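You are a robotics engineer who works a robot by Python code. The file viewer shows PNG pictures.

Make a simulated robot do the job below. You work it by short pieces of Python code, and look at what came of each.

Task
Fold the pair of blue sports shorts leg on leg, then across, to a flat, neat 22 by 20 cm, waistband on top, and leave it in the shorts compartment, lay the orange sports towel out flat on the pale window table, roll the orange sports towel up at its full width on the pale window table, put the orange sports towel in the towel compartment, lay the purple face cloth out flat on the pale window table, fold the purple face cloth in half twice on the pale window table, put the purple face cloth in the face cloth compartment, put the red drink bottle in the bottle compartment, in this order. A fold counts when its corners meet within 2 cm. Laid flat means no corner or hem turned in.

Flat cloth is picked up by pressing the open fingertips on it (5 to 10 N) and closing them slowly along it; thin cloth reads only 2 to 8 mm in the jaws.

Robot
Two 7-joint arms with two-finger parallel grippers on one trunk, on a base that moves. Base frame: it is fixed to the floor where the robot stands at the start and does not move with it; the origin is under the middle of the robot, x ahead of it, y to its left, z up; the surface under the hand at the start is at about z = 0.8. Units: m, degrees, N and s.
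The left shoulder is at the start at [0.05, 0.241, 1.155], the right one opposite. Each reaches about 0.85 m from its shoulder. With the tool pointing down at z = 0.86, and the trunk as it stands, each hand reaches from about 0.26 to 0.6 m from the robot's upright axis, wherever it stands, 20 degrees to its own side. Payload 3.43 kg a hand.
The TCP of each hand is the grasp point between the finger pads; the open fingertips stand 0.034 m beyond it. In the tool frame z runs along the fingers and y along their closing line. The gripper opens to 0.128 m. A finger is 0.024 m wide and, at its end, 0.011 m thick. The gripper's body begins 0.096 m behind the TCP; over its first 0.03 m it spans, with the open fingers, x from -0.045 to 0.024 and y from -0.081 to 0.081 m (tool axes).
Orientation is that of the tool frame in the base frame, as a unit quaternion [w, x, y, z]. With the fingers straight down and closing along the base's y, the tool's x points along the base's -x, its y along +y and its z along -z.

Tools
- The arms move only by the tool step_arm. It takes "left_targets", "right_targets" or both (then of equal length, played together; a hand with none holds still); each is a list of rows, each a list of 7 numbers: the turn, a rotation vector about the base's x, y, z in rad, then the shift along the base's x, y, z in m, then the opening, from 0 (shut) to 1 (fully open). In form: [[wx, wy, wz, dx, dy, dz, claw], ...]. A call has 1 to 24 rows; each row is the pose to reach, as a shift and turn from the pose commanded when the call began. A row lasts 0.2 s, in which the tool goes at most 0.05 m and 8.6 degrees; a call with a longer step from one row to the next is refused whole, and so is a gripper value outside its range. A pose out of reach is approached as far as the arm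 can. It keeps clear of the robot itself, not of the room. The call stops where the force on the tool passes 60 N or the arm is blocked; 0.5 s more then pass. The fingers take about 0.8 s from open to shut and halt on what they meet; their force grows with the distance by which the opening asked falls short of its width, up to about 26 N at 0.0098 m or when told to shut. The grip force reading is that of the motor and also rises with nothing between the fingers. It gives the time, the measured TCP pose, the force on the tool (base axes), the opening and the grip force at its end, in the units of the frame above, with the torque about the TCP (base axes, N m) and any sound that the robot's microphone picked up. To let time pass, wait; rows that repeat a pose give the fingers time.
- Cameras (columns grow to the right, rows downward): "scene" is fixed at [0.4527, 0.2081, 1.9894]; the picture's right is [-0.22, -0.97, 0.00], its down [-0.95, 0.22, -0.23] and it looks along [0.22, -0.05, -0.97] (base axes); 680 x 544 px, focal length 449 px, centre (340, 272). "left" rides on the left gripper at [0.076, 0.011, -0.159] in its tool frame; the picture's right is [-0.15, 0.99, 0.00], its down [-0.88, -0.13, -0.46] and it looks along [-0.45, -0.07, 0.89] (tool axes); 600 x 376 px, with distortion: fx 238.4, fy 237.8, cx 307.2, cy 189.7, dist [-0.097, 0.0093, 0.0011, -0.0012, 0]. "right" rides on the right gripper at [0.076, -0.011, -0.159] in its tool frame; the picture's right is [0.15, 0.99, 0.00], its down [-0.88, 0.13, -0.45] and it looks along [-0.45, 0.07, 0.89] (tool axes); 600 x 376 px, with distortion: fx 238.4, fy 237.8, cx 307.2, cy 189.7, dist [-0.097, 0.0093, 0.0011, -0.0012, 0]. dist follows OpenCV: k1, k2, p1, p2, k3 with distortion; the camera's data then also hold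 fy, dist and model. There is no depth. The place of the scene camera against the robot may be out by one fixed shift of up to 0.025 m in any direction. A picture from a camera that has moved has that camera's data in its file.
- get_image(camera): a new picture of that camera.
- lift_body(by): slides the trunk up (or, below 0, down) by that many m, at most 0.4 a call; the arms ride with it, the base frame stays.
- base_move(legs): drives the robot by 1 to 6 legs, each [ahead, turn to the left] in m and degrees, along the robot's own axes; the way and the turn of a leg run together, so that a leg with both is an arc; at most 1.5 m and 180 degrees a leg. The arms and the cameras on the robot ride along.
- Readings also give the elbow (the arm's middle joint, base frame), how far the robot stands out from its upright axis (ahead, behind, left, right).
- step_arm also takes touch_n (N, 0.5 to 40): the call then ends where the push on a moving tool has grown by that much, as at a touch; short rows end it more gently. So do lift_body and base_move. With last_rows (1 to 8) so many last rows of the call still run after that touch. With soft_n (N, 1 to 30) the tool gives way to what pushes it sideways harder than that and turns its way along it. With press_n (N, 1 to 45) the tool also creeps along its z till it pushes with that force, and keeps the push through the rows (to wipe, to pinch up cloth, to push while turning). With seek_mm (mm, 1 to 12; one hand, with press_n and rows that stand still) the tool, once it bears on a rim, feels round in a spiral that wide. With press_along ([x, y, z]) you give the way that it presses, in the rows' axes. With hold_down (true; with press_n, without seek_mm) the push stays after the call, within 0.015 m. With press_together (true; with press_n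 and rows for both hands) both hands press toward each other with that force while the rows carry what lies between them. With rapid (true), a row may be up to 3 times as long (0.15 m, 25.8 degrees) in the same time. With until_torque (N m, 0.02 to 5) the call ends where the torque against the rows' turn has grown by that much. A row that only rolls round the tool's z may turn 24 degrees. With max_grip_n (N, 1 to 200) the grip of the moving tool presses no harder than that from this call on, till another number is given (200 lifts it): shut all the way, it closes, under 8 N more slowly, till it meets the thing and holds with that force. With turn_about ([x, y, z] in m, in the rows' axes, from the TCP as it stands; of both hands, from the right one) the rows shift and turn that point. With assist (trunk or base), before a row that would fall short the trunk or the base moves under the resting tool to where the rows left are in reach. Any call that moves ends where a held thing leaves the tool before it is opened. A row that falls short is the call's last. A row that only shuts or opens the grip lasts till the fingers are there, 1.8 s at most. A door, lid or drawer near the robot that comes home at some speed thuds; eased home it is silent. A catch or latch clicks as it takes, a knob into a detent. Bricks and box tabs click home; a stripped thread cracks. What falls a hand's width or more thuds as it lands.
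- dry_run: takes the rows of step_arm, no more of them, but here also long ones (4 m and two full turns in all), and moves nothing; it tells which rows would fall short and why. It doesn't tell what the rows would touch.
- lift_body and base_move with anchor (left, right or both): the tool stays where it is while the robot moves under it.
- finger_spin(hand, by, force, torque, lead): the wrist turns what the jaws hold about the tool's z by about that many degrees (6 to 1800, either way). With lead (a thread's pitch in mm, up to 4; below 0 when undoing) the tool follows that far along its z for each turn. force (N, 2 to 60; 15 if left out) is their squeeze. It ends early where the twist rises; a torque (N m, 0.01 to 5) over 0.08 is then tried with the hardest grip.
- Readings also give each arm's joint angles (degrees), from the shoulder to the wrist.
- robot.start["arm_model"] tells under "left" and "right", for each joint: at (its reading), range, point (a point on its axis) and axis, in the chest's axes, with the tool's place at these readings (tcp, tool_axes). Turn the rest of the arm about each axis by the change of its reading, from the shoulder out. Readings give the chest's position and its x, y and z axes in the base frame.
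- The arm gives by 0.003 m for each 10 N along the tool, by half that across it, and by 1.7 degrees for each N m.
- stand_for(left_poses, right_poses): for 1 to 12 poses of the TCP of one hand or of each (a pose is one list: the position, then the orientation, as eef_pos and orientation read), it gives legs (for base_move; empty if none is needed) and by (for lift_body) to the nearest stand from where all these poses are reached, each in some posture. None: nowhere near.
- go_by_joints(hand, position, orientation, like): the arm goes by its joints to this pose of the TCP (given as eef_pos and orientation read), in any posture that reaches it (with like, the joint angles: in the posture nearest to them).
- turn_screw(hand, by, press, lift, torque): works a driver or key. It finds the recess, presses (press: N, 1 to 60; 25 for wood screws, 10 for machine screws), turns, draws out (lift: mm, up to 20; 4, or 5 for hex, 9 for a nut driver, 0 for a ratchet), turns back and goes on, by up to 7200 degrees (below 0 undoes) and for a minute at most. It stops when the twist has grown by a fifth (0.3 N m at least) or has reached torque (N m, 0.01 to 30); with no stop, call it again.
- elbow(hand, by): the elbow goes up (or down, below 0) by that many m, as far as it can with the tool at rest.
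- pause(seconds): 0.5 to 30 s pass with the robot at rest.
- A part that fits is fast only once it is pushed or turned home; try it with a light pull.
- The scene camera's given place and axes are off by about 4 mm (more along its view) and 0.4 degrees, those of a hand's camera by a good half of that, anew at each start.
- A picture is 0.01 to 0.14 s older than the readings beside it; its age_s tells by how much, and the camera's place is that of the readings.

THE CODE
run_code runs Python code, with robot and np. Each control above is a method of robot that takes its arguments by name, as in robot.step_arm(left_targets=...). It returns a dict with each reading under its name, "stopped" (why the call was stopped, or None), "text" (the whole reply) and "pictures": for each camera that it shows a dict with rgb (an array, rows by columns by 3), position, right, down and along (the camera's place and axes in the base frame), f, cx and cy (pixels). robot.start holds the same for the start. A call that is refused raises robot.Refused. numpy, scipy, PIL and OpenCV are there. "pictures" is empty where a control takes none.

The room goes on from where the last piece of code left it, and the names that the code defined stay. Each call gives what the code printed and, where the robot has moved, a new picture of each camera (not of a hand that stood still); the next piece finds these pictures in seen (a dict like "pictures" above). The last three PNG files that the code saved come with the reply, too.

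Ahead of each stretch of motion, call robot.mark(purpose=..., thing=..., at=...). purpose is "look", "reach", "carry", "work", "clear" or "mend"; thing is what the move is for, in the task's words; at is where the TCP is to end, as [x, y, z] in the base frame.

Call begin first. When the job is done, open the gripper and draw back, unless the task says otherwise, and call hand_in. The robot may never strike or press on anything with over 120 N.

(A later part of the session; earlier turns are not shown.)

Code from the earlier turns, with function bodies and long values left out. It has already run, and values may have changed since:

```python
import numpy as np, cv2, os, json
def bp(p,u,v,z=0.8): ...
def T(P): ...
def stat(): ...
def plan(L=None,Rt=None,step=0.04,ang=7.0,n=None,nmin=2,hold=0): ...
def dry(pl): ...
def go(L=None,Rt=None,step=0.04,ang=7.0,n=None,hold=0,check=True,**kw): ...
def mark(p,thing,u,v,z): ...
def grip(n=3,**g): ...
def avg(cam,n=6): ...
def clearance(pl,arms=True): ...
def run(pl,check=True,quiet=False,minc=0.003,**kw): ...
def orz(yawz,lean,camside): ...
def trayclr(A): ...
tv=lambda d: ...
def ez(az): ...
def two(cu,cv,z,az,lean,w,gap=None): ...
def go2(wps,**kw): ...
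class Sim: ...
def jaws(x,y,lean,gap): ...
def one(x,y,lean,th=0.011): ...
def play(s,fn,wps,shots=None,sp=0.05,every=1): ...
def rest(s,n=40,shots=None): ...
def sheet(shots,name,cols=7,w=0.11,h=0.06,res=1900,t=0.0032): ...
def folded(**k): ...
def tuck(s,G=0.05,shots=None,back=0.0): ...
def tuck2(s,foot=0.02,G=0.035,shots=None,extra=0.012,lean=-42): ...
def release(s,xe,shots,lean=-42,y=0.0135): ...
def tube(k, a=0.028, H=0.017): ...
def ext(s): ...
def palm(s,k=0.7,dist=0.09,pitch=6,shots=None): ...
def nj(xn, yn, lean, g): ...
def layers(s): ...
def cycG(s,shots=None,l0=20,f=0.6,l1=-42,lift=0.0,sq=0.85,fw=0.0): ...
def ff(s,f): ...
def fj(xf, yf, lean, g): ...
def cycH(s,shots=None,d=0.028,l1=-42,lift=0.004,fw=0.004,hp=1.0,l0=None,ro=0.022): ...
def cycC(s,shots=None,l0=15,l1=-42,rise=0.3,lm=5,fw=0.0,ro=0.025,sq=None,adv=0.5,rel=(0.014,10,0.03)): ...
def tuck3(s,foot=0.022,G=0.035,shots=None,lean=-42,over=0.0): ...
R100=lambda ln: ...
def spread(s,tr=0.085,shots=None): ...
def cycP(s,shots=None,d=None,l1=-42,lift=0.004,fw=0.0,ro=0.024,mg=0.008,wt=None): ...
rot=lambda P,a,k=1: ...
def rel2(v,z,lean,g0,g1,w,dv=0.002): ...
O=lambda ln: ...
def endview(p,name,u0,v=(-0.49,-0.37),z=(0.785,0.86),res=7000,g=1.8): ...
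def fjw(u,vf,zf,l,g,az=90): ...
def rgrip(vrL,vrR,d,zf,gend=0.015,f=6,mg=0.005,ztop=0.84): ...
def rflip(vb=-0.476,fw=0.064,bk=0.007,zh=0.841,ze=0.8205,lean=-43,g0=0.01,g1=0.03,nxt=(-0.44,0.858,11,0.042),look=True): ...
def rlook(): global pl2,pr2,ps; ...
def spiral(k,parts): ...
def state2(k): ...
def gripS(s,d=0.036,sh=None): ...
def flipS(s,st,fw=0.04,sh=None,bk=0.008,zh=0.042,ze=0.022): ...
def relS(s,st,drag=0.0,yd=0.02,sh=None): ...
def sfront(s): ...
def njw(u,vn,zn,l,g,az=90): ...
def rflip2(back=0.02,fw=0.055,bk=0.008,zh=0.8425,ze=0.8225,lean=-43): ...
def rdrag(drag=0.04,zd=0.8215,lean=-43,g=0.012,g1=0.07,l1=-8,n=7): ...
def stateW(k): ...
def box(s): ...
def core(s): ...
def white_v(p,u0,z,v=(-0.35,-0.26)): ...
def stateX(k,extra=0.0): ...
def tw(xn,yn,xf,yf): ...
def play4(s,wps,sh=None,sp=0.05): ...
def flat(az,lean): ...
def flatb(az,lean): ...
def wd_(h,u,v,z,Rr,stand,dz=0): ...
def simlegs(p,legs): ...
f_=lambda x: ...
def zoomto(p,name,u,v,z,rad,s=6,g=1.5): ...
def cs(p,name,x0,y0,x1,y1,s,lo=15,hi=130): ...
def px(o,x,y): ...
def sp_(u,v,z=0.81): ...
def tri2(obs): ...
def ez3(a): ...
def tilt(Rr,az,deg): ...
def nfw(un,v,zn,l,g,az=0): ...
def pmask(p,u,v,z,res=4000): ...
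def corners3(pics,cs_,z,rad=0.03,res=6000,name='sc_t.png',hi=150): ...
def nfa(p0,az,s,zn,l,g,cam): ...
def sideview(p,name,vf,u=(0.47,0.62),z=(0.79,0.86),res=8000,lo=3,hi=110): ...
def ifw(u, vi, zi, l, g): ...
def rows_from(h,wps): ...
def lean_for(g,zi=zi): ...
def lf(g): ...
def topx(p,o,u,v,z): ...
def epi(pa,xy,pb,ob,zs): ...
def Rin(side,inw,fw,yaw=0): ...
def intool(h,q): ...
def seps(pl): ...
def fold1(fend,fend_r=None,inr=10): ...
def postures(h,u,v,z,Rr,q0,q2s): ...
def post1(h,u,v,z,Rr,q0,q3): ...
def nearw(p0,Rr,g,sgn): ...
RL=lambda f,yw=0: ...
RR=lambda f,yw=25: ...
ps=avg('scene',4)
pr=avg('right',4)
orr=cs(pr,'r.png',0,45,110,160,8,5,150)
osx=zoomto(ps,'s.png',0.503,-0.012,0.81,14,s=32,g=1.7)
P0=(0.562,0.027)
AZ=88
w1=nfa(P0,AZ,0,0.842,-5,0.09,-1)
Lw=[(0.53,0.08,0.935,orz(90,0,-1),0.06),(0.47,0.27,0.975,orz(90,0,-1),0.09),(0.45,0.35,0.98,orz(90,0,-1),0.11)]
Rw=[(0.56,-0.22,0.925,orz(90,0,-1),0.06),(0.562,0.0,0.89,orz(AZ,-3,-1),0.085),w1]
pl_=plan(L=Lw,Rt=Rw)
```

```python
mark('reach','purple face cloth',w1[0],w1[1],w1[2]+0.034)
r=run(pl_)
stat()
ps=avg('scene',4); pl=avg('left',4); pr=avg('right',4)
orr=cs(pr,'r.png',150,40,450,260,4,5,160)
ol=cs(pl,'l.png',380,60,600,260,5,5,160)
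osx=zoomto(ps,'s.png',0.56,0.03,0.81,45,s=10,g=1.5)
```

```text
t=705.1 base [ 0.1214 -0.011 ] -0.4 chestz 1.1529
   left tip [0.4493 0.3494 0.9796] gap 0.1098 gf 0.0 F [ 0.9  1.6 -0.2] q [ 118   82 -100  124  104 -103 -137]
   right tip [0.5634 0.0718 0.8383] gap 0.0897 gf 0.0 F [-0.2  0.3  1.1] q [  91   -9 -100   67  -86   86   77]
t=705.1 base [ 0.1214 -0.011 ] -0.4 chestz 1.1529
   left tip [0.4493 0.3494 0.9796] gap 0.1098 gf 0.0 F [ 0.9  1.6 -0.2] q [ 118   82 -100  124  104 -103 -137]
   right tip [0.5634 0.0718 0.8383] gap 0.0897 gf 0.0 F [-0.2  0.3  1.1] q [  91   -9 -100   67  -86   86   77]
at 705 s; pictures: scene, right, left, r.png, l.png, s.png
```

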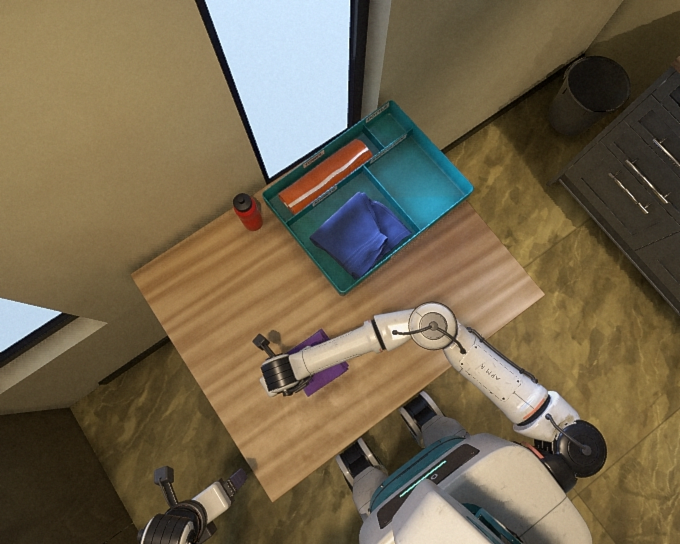

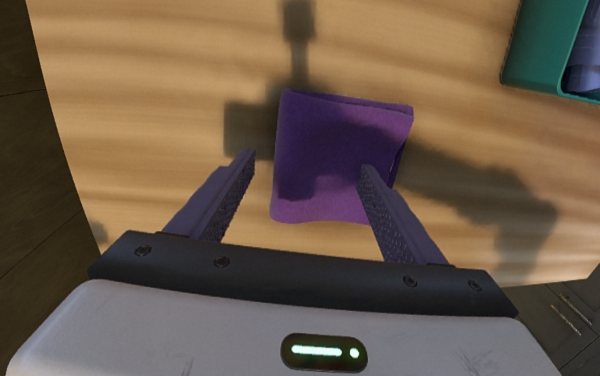

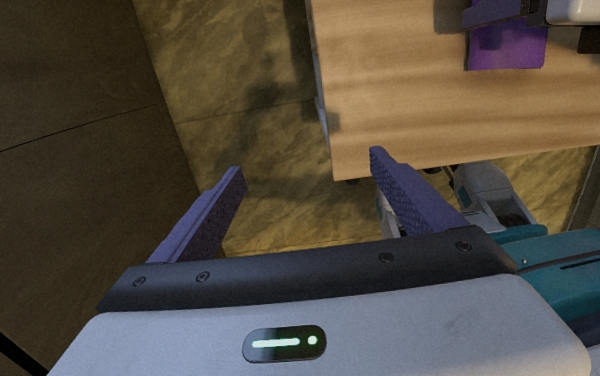

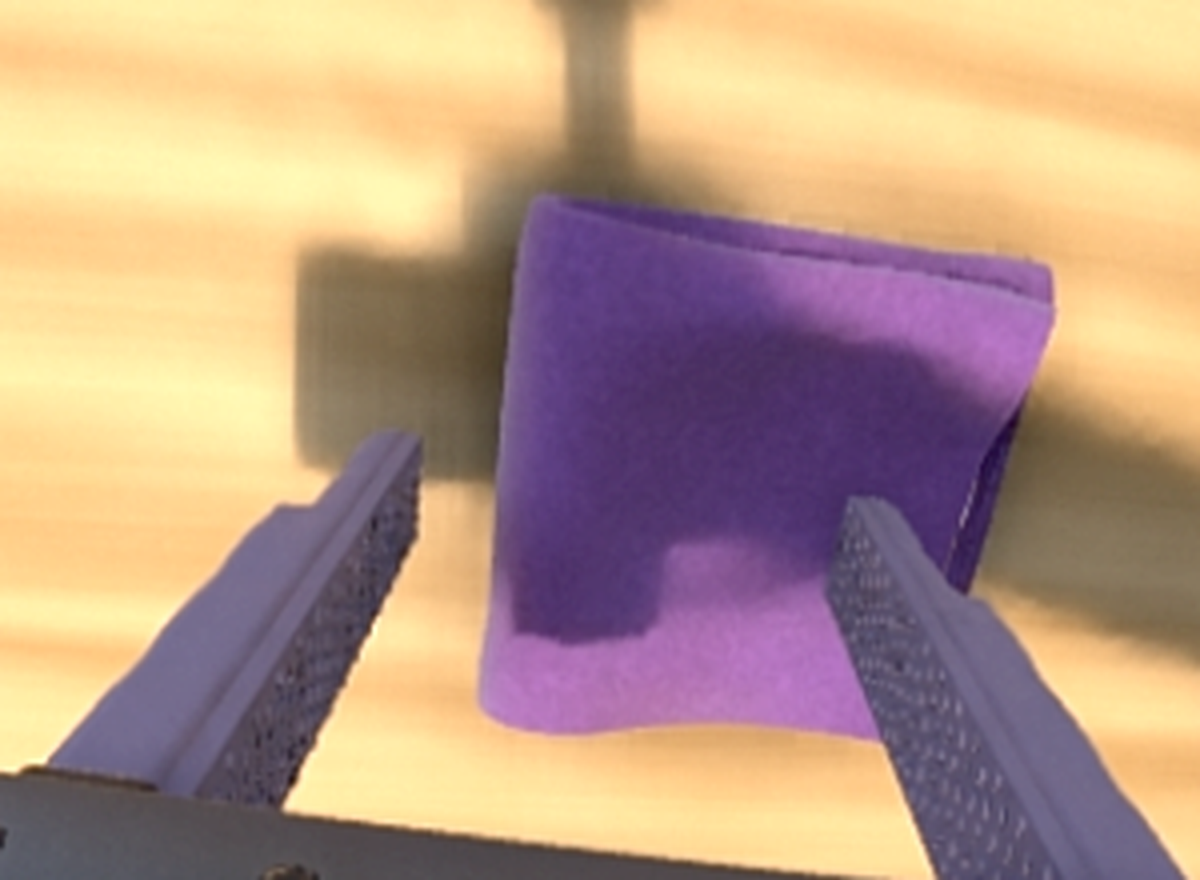

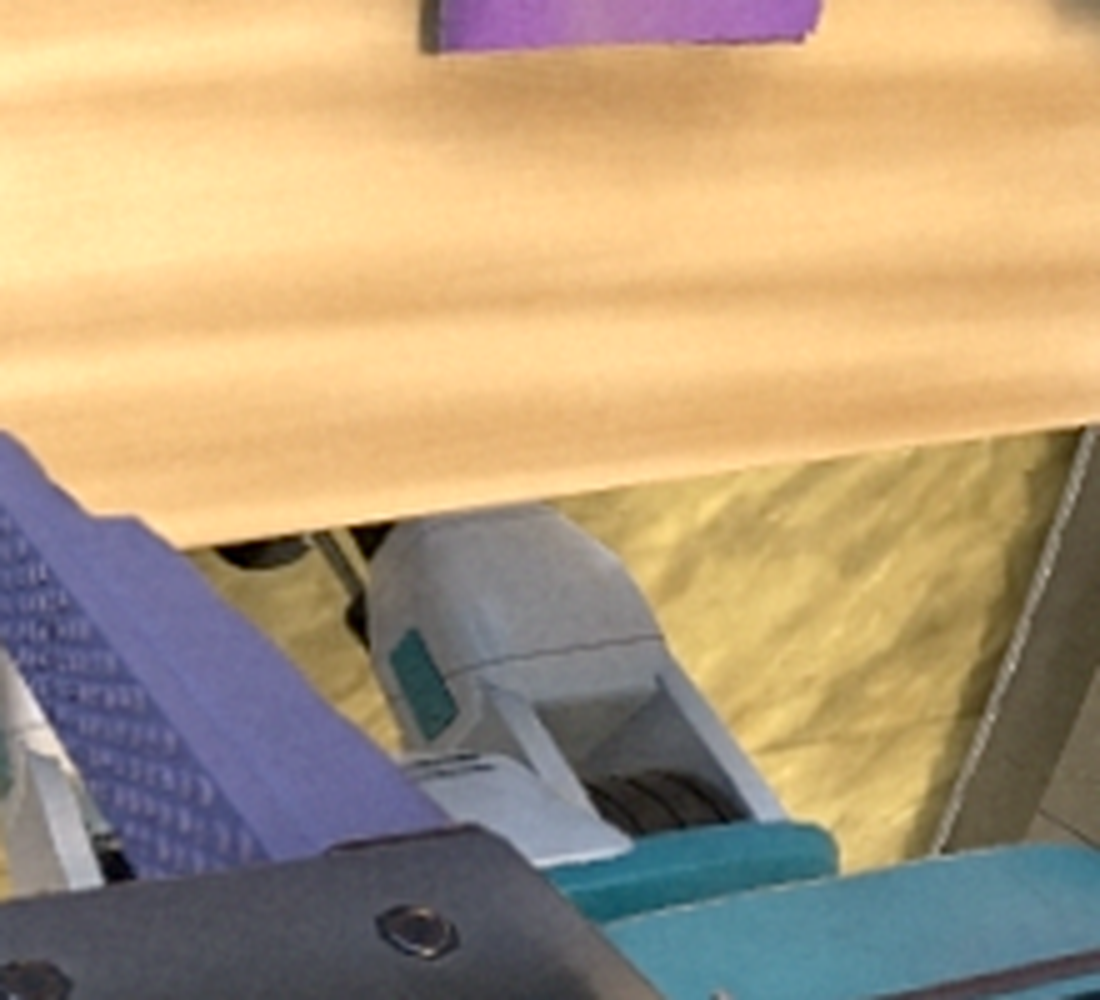

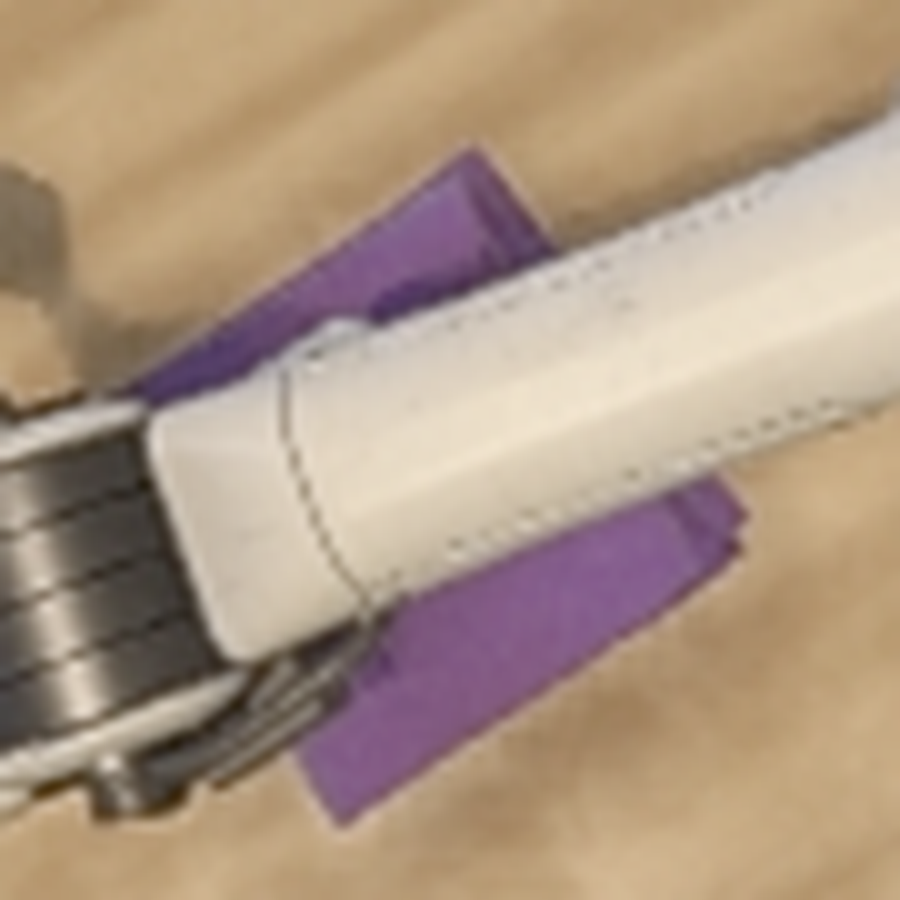

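```python
for nm,a,zs in (('nose far',(530,205),(0.812,0.818,0.824)),('nose mid',(497,480),(0.812,0.818)),('nose near',(480,700),(0.812,0.818)),('L4 mid',(962,525),(0.818,0.824,0.83)),('bottom mid',(990,525),(0.805,0.81)),('bot far',(1052,268),(0.805,0.81,0.815)),('top far',(1054,305),(0.825,0.83,0.835))):
    print(nm,[np.round(T(bp(pr,*px(orr,*a),z)),4).tolist() for z in zs])
ol=cs(pl,'l.png',450,0,570,90,9,5,160)
for nm,a in (('near-left',(165,640)),):
    pass
```

```text
nose far [[0.6218, 0.0983, 0.812], [0.6223, 0.0984, 0.818], [0.6228, 0.0984, 0.824]]
nose mid [[0.5584, 0.1018, 0.812], [0.5607, 0.1017, 0.818]]
nose near [[0.4948, 0.1032, 0.812], [0.4988, 0.1031, 0.818]]
L4 mid [[0.5581, -0.0154, 0.818], [0.5605, -0.0121, 0.824], [0.5628, -0.0088, 0.83]]
bottom mid [[0.5537, -0.0305, 0.805], [0.5556, -0.0276, 0.81]]
bot far [[0.6218, -0.0273, 0.805], [0.6222, -0.0245, 0.81], [0.6226, -0.0217, 0.815]]
top far [[0.6156, -0.0189, 0.825], [0.6163, -0.016, 0.83], [0.6169, -0.0131, 0.835]]
at 705 s; pictures: l.png
```

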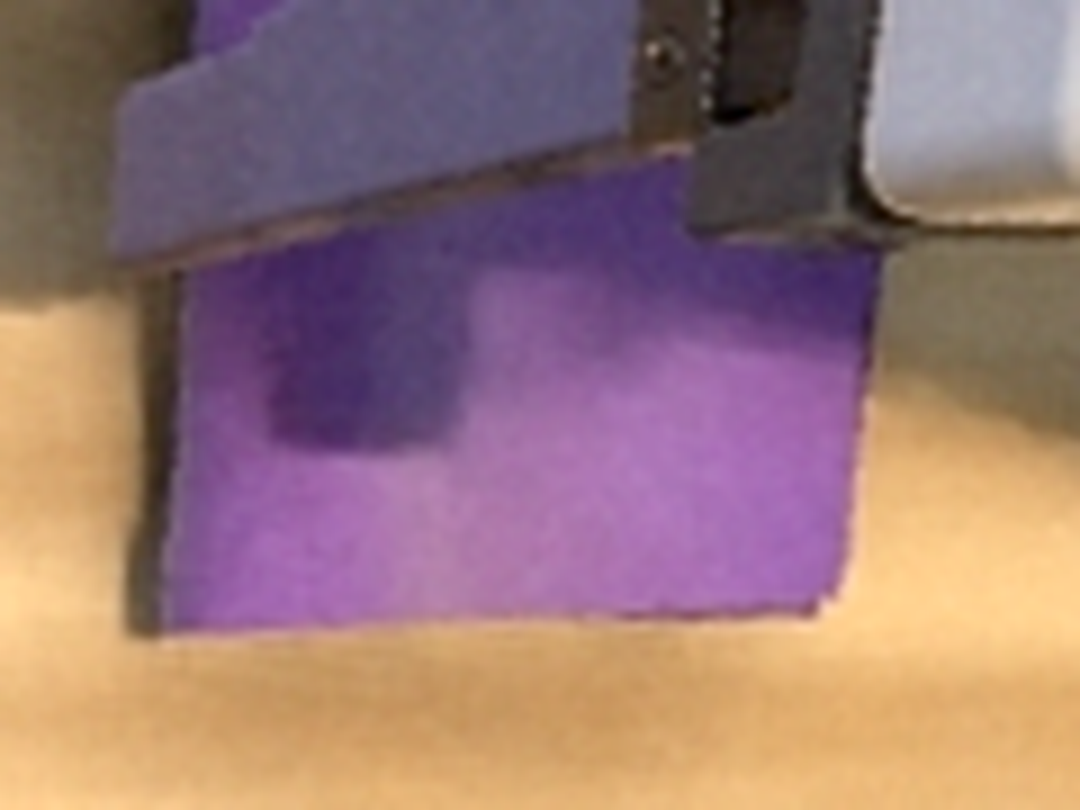

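```python
P0=(0.560,0.027)
w2=nfa(P0,AZ,0,0.8115,-5.5,0.084,-1)
mark('reach','purple face cloth',w2[0],w2[1],w2[2]+0.034)
r=go(Rt=[w2],n=4,hold=2)
pr=avg('right',4);pl=avg('left',4)
orr=cs(pr,'r.png',150,40,450,260,4,5,160)
ol=cs(pl,'l.png',450,0,570,90,9,5,160)
```

```text
t=706.5 base [ 0.1214 -0.011 ] -0.4 chestz 1.1529
   left tip [0.4496 0.349  0.9793] gap 0.1098 gf 0.0 F [0.4 2.1 0.1] q [ 118   82 -100  124  104 -103 -137]
   right tip [0.5624 0.0692 0.809 ] gap 0.0837 gf 0.0 F [0.9 1.4 4.6] q [  88   -8 -102   68  -89   83   78]
at 707 s; pictures: scene, right, r.png, l.png
```

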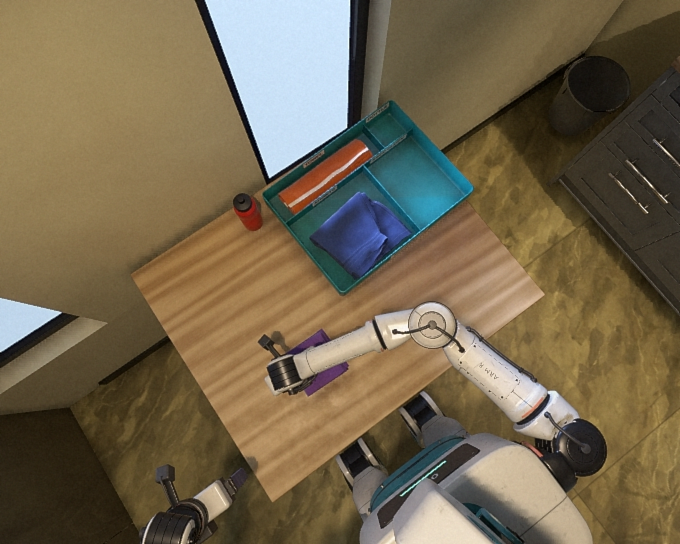

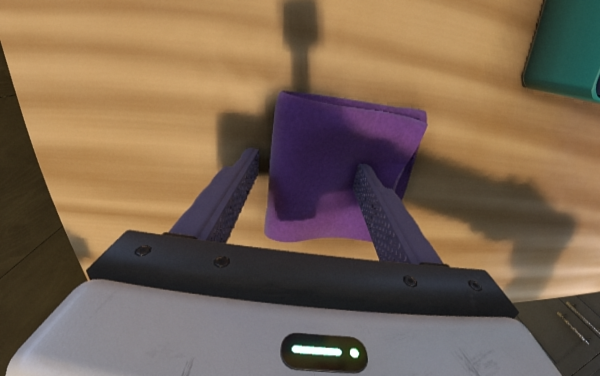

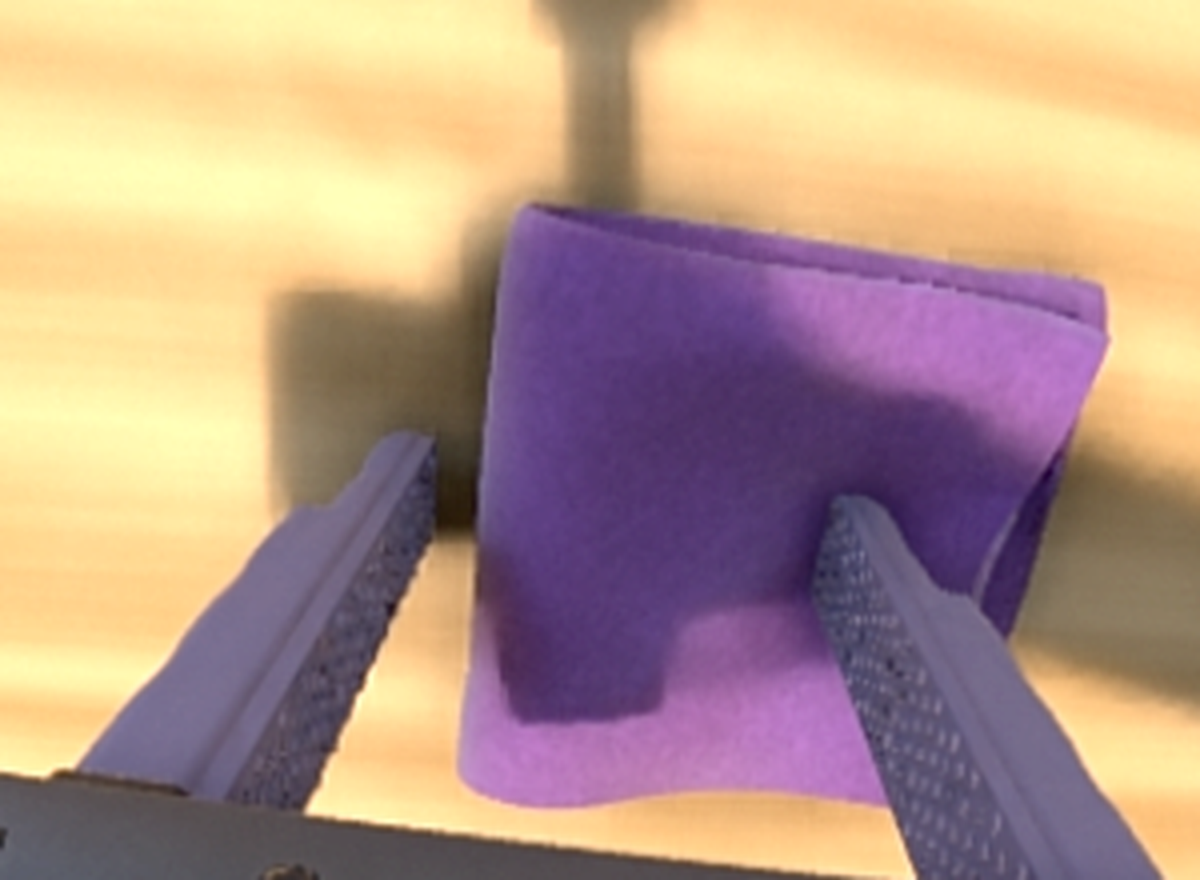

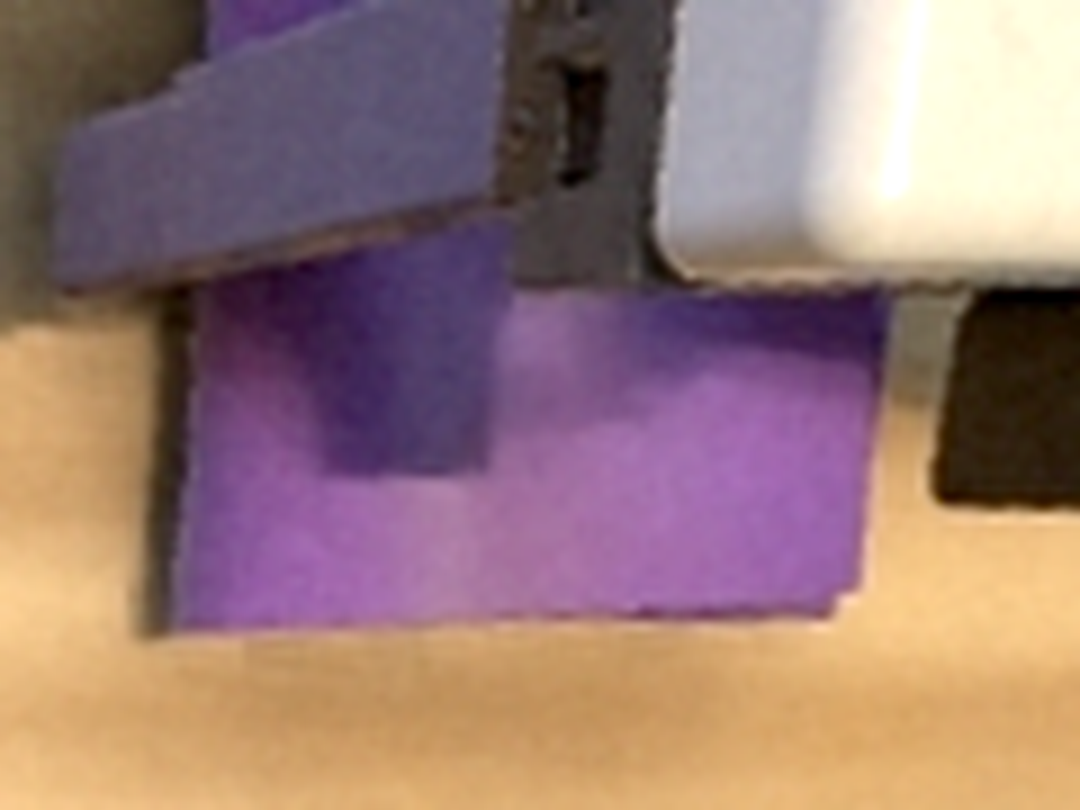

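```python
w3=nfa(P0,AZ,0,0.8125,-9,0.05,-1)
mark('reach','purple face cloth',w3[0],w3[1],w3[2]+0.034)
r=go(Rt=[nfa(P0,AZ,0,0.8125,-6.8,0.067,-1),w3],n=6,hold=1)
pr=avg('right',4);pl=avg('left',4);ps=avg('scene',4)
orr=cs(pr,'r.png',150,40,450,260,4,5,160)
ol=cs(pl,'l.png',450,0,570,90,9,5,160)
osx=zoomto(ps,'s.png',0.56,0.03,0.81,45,s=10,g=1.5)
```

```text
t=708.5 base [ 0.1214 -0.011 ] -0.4 chestz 1.1529
   left tip [0.4495 0.349  0.9794] gap 0.1098 gf 0.0 F [0.6 2.1 0.2] q [ 118   82 -100  124  104 -103 -137]
   right tip [0.561  0.0516 0.8084] gap 0.0498 gf 0.1 F [-0.7  2.4  4.7] q [  88   -9 -103   67  -88   86   78]
at 709 s; pictures: scene, right, r.png, l.png, s.png
```

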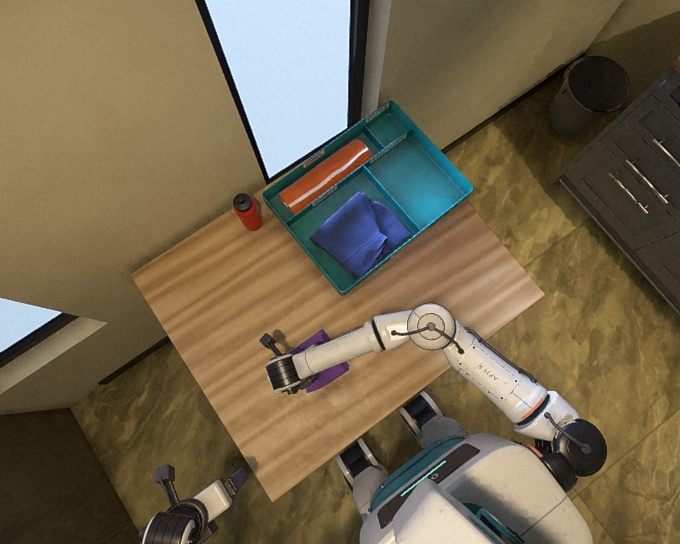

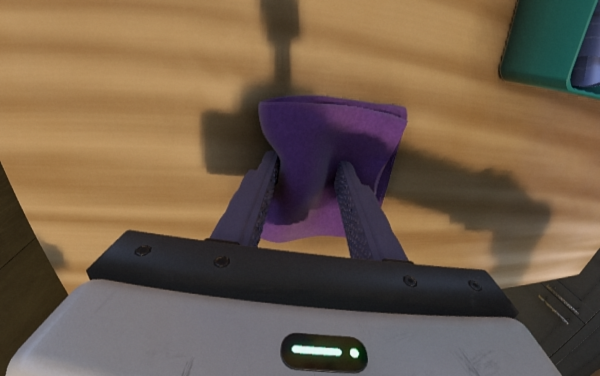

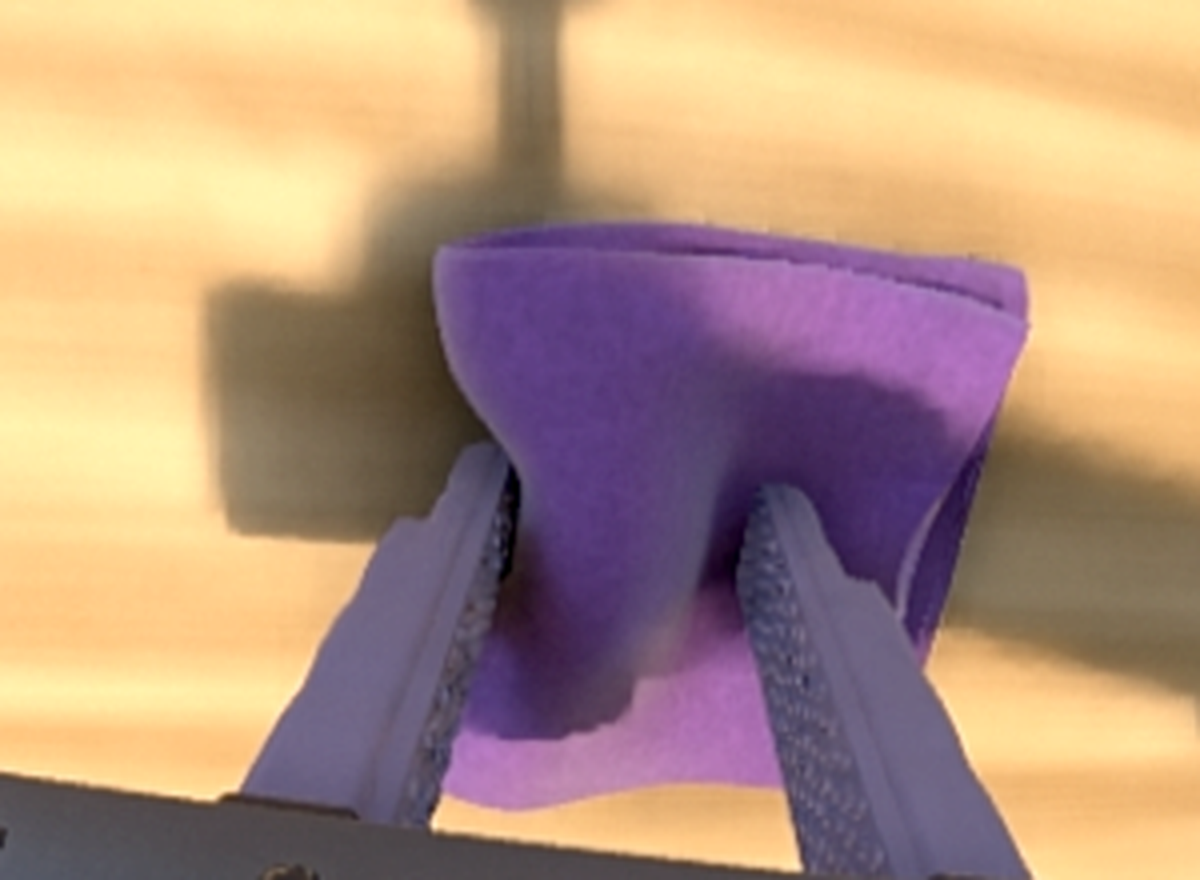

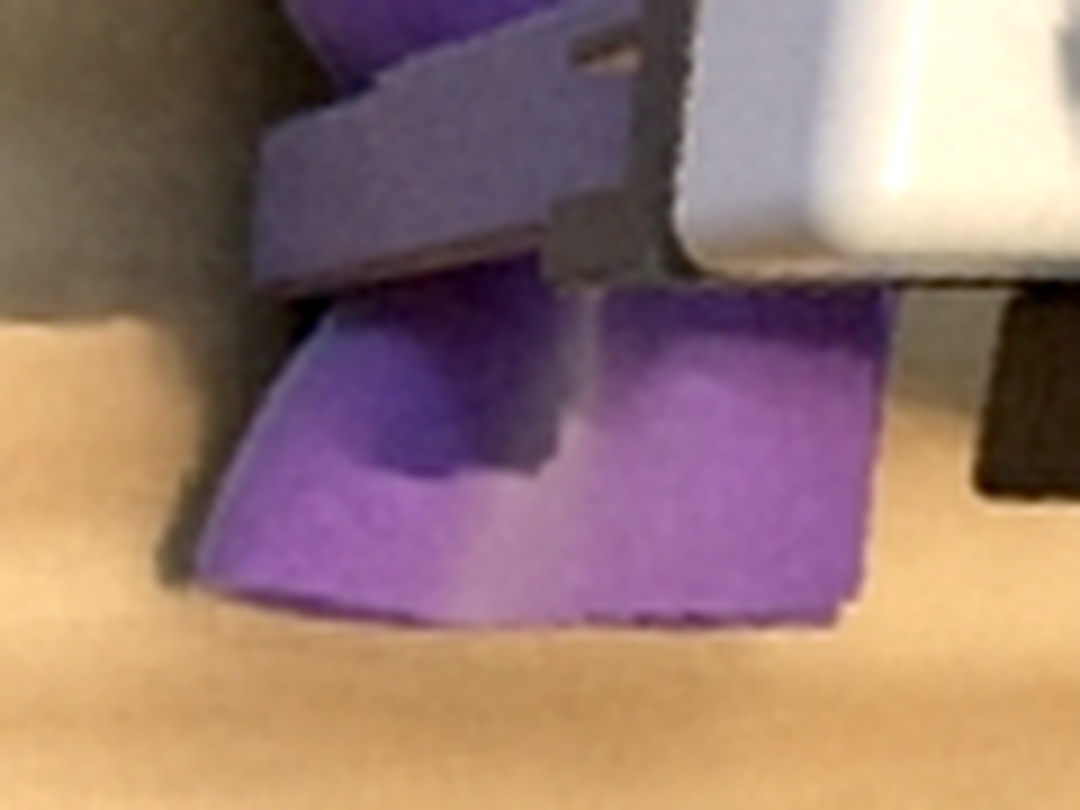

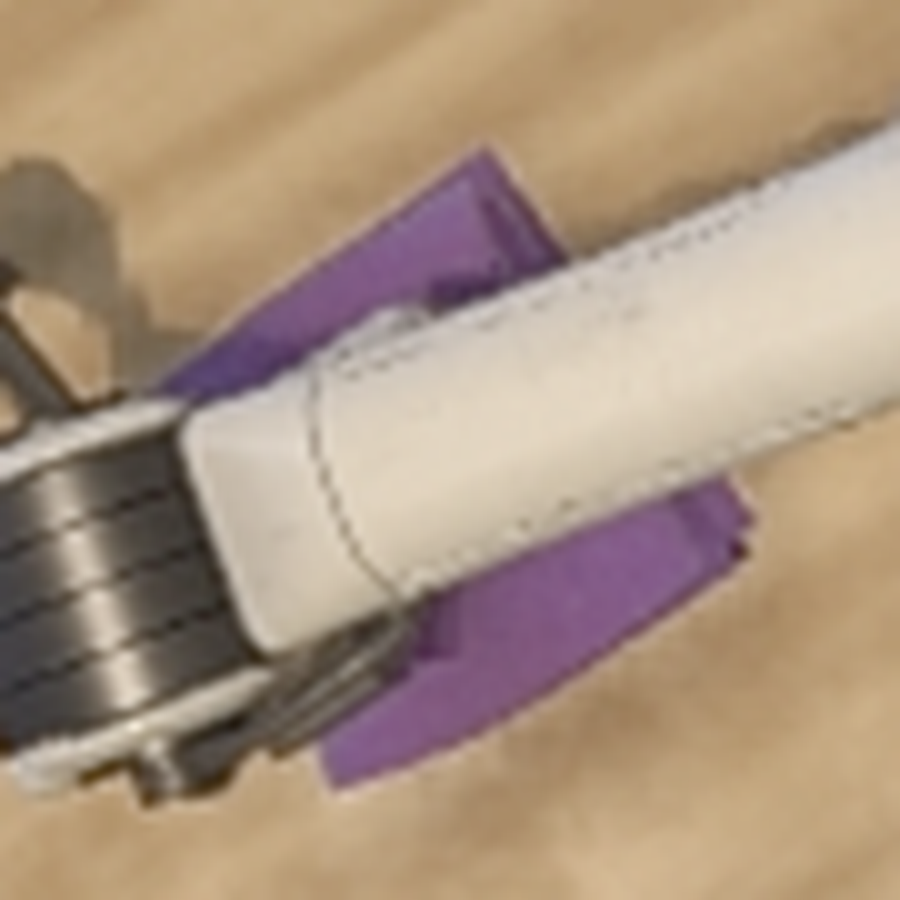

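```python
w4=nfa(P0,AZ,0,0.8122,-14,0.022,-1)
mark('reach','purple face cloth',w4[0],w4[1],w4[2]+0.034)
r=go(Rt=[nfa(P0,AZ,0,0.8123,-11.5,0.036,-1),w4],n=6,hold=2)
pr=avg('right',4);pl=avg('left',4);ps=avg('scene',4)
orr=cs(pr,'r.png',150,40,450,260,4,5,160)
ol=cs(pl,'l.png',450,0,570,90,9,5,160)
osx=zoomto(ps,'s.png',0.56,0.03,0.81,45,s=10,g=1.5)
```

```text
t=710.2 base [ 0.1214 -0.011 ] -0.4 chestz 1.1529
   left tip [0.4493 0.3492 0.9794] gap 0.1098 gf 0.1 F [0.6 2.1 0.1] q [ 118   82 -100  124  104 -103 -137]
   right tip [0.5603 0.0382 0.81  ] gap 0.0243 gf 5.2 F [-0.7  2.   3.7] q [  89  -11 -105   65  -88   90   78]
at 710 s; pictures: scene, right, r.png, l.png, s.png
```

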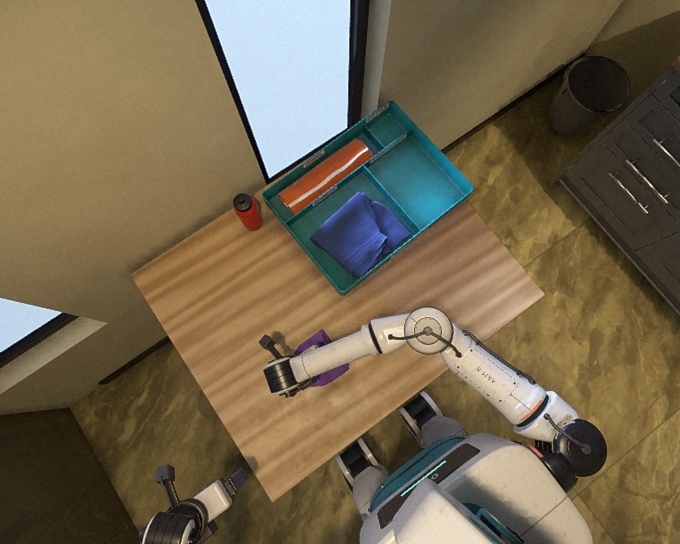

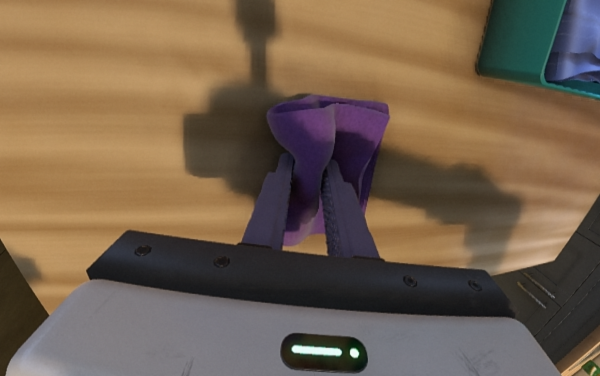

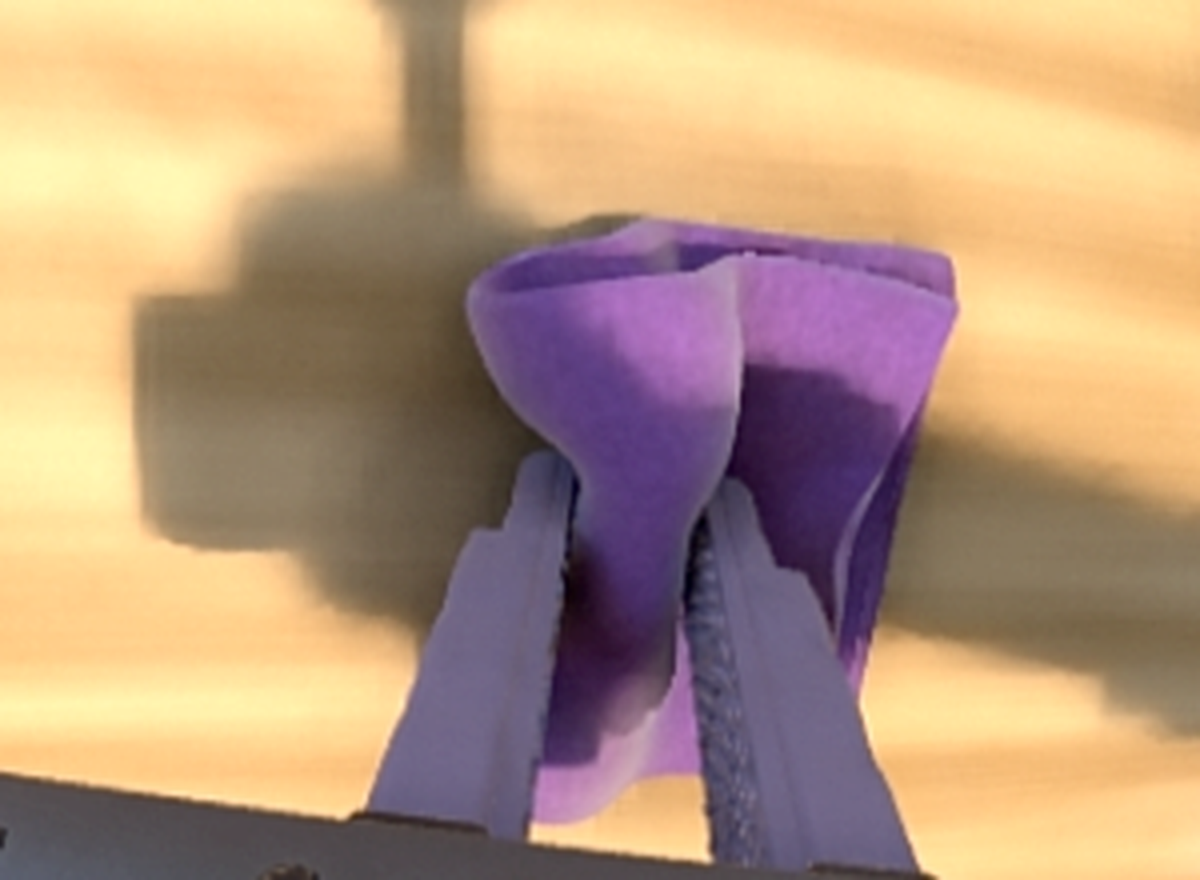

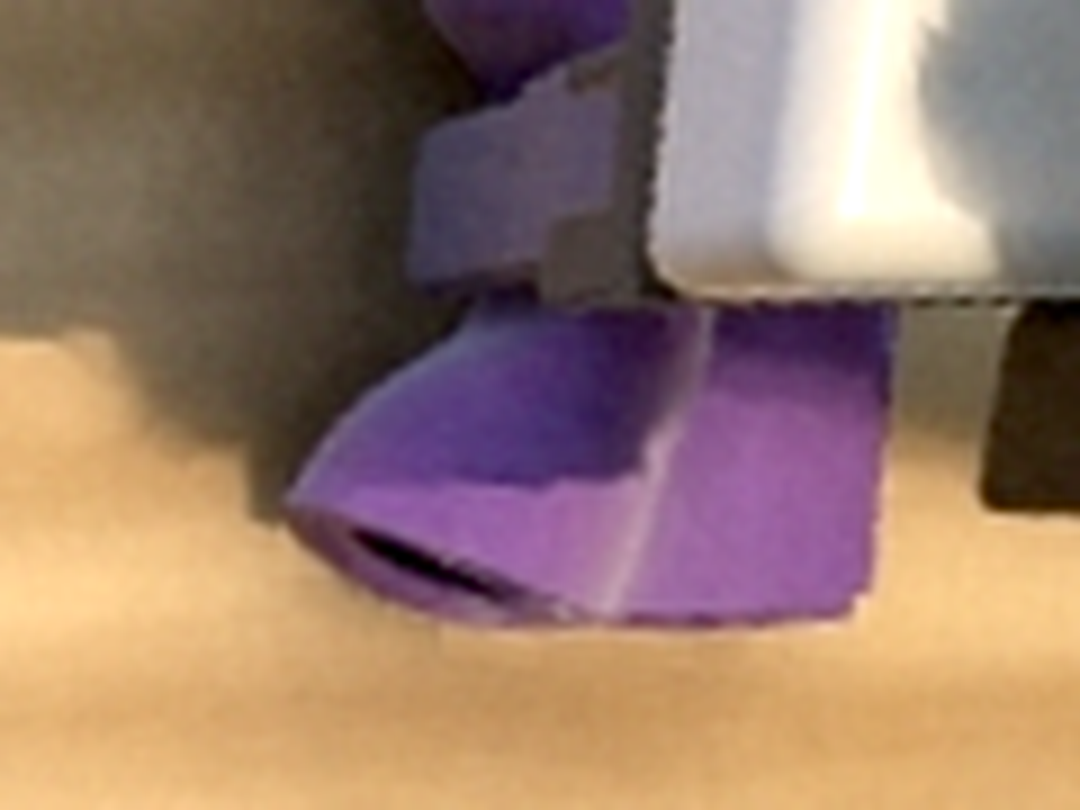

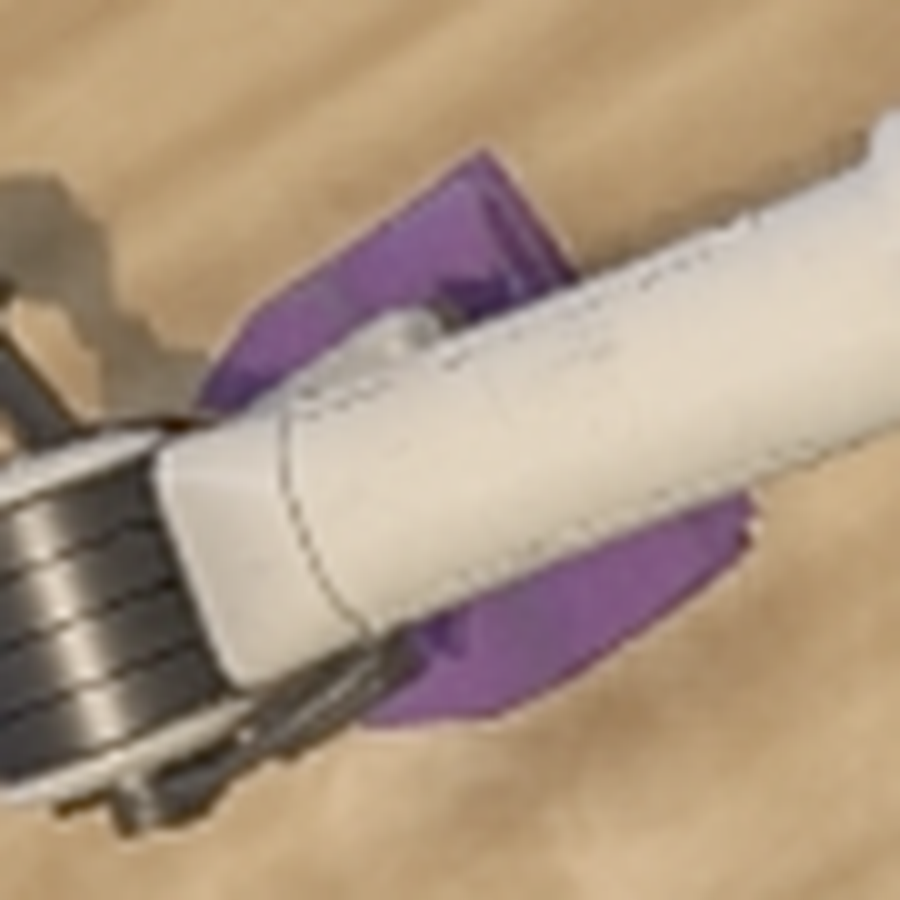

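```python
r=grip(2,right=0.016)
stat()
mark('carry','purple face cloth',0.56,0.02,0.93)
r=go(Rt=[(0.560,0.036,0.835,orz(AZ,-10,-1),None),(0.56,0.02,0.895,orz(AZ,0,-1),None)],n=6,hold=1)
pr=avg('right',4);pl=avg('left',4);ps=avg('scene',4)
orr=cs(pr,'r.png',150,40,450,260,4,5,160)
ol=cs(pl,'l.png',450,0,600,110,7,5,160)
osx=zoomto(ps,'s.png',0.56,0.03,0.85,45,s=10,g=1.5)
```

```text
t=711.2 base [ 0.1214 -0.011 ] -0.4 chestz 1.1529
   left tip [0.4493 0.3489 0.9795] gap 0.1098 gf 0.0 F [0.6 2.1 0.2] q [ 118   82 -100  124  104 -103 -137]
   right tip [0.561  0.0368 0.8099] gap 0.0210 gf 12.3 F [-0.1 -0.2  4. ] q [  89  -11 -105   65  -88   90   78]
t=713.1 base [ 0.1214 -0.011 ] -0.4 chestz 1.1529
   left tip [0.4495 0.3488 0.9795] gap 0.1098 gf 0.0 F [ 0.8  1.9 -0.4] q [ 118   82 -100  124  104 -103 -137]
   right tip [0.5588 0.0205 0.8939] gap 0.0204 gf 10.2 F [-0.9  0.5  0.2] q [ 96   7 -95  85 -84  86  80]
at 713 s; pictures: scene, right, r.png, l.png, s.png
```

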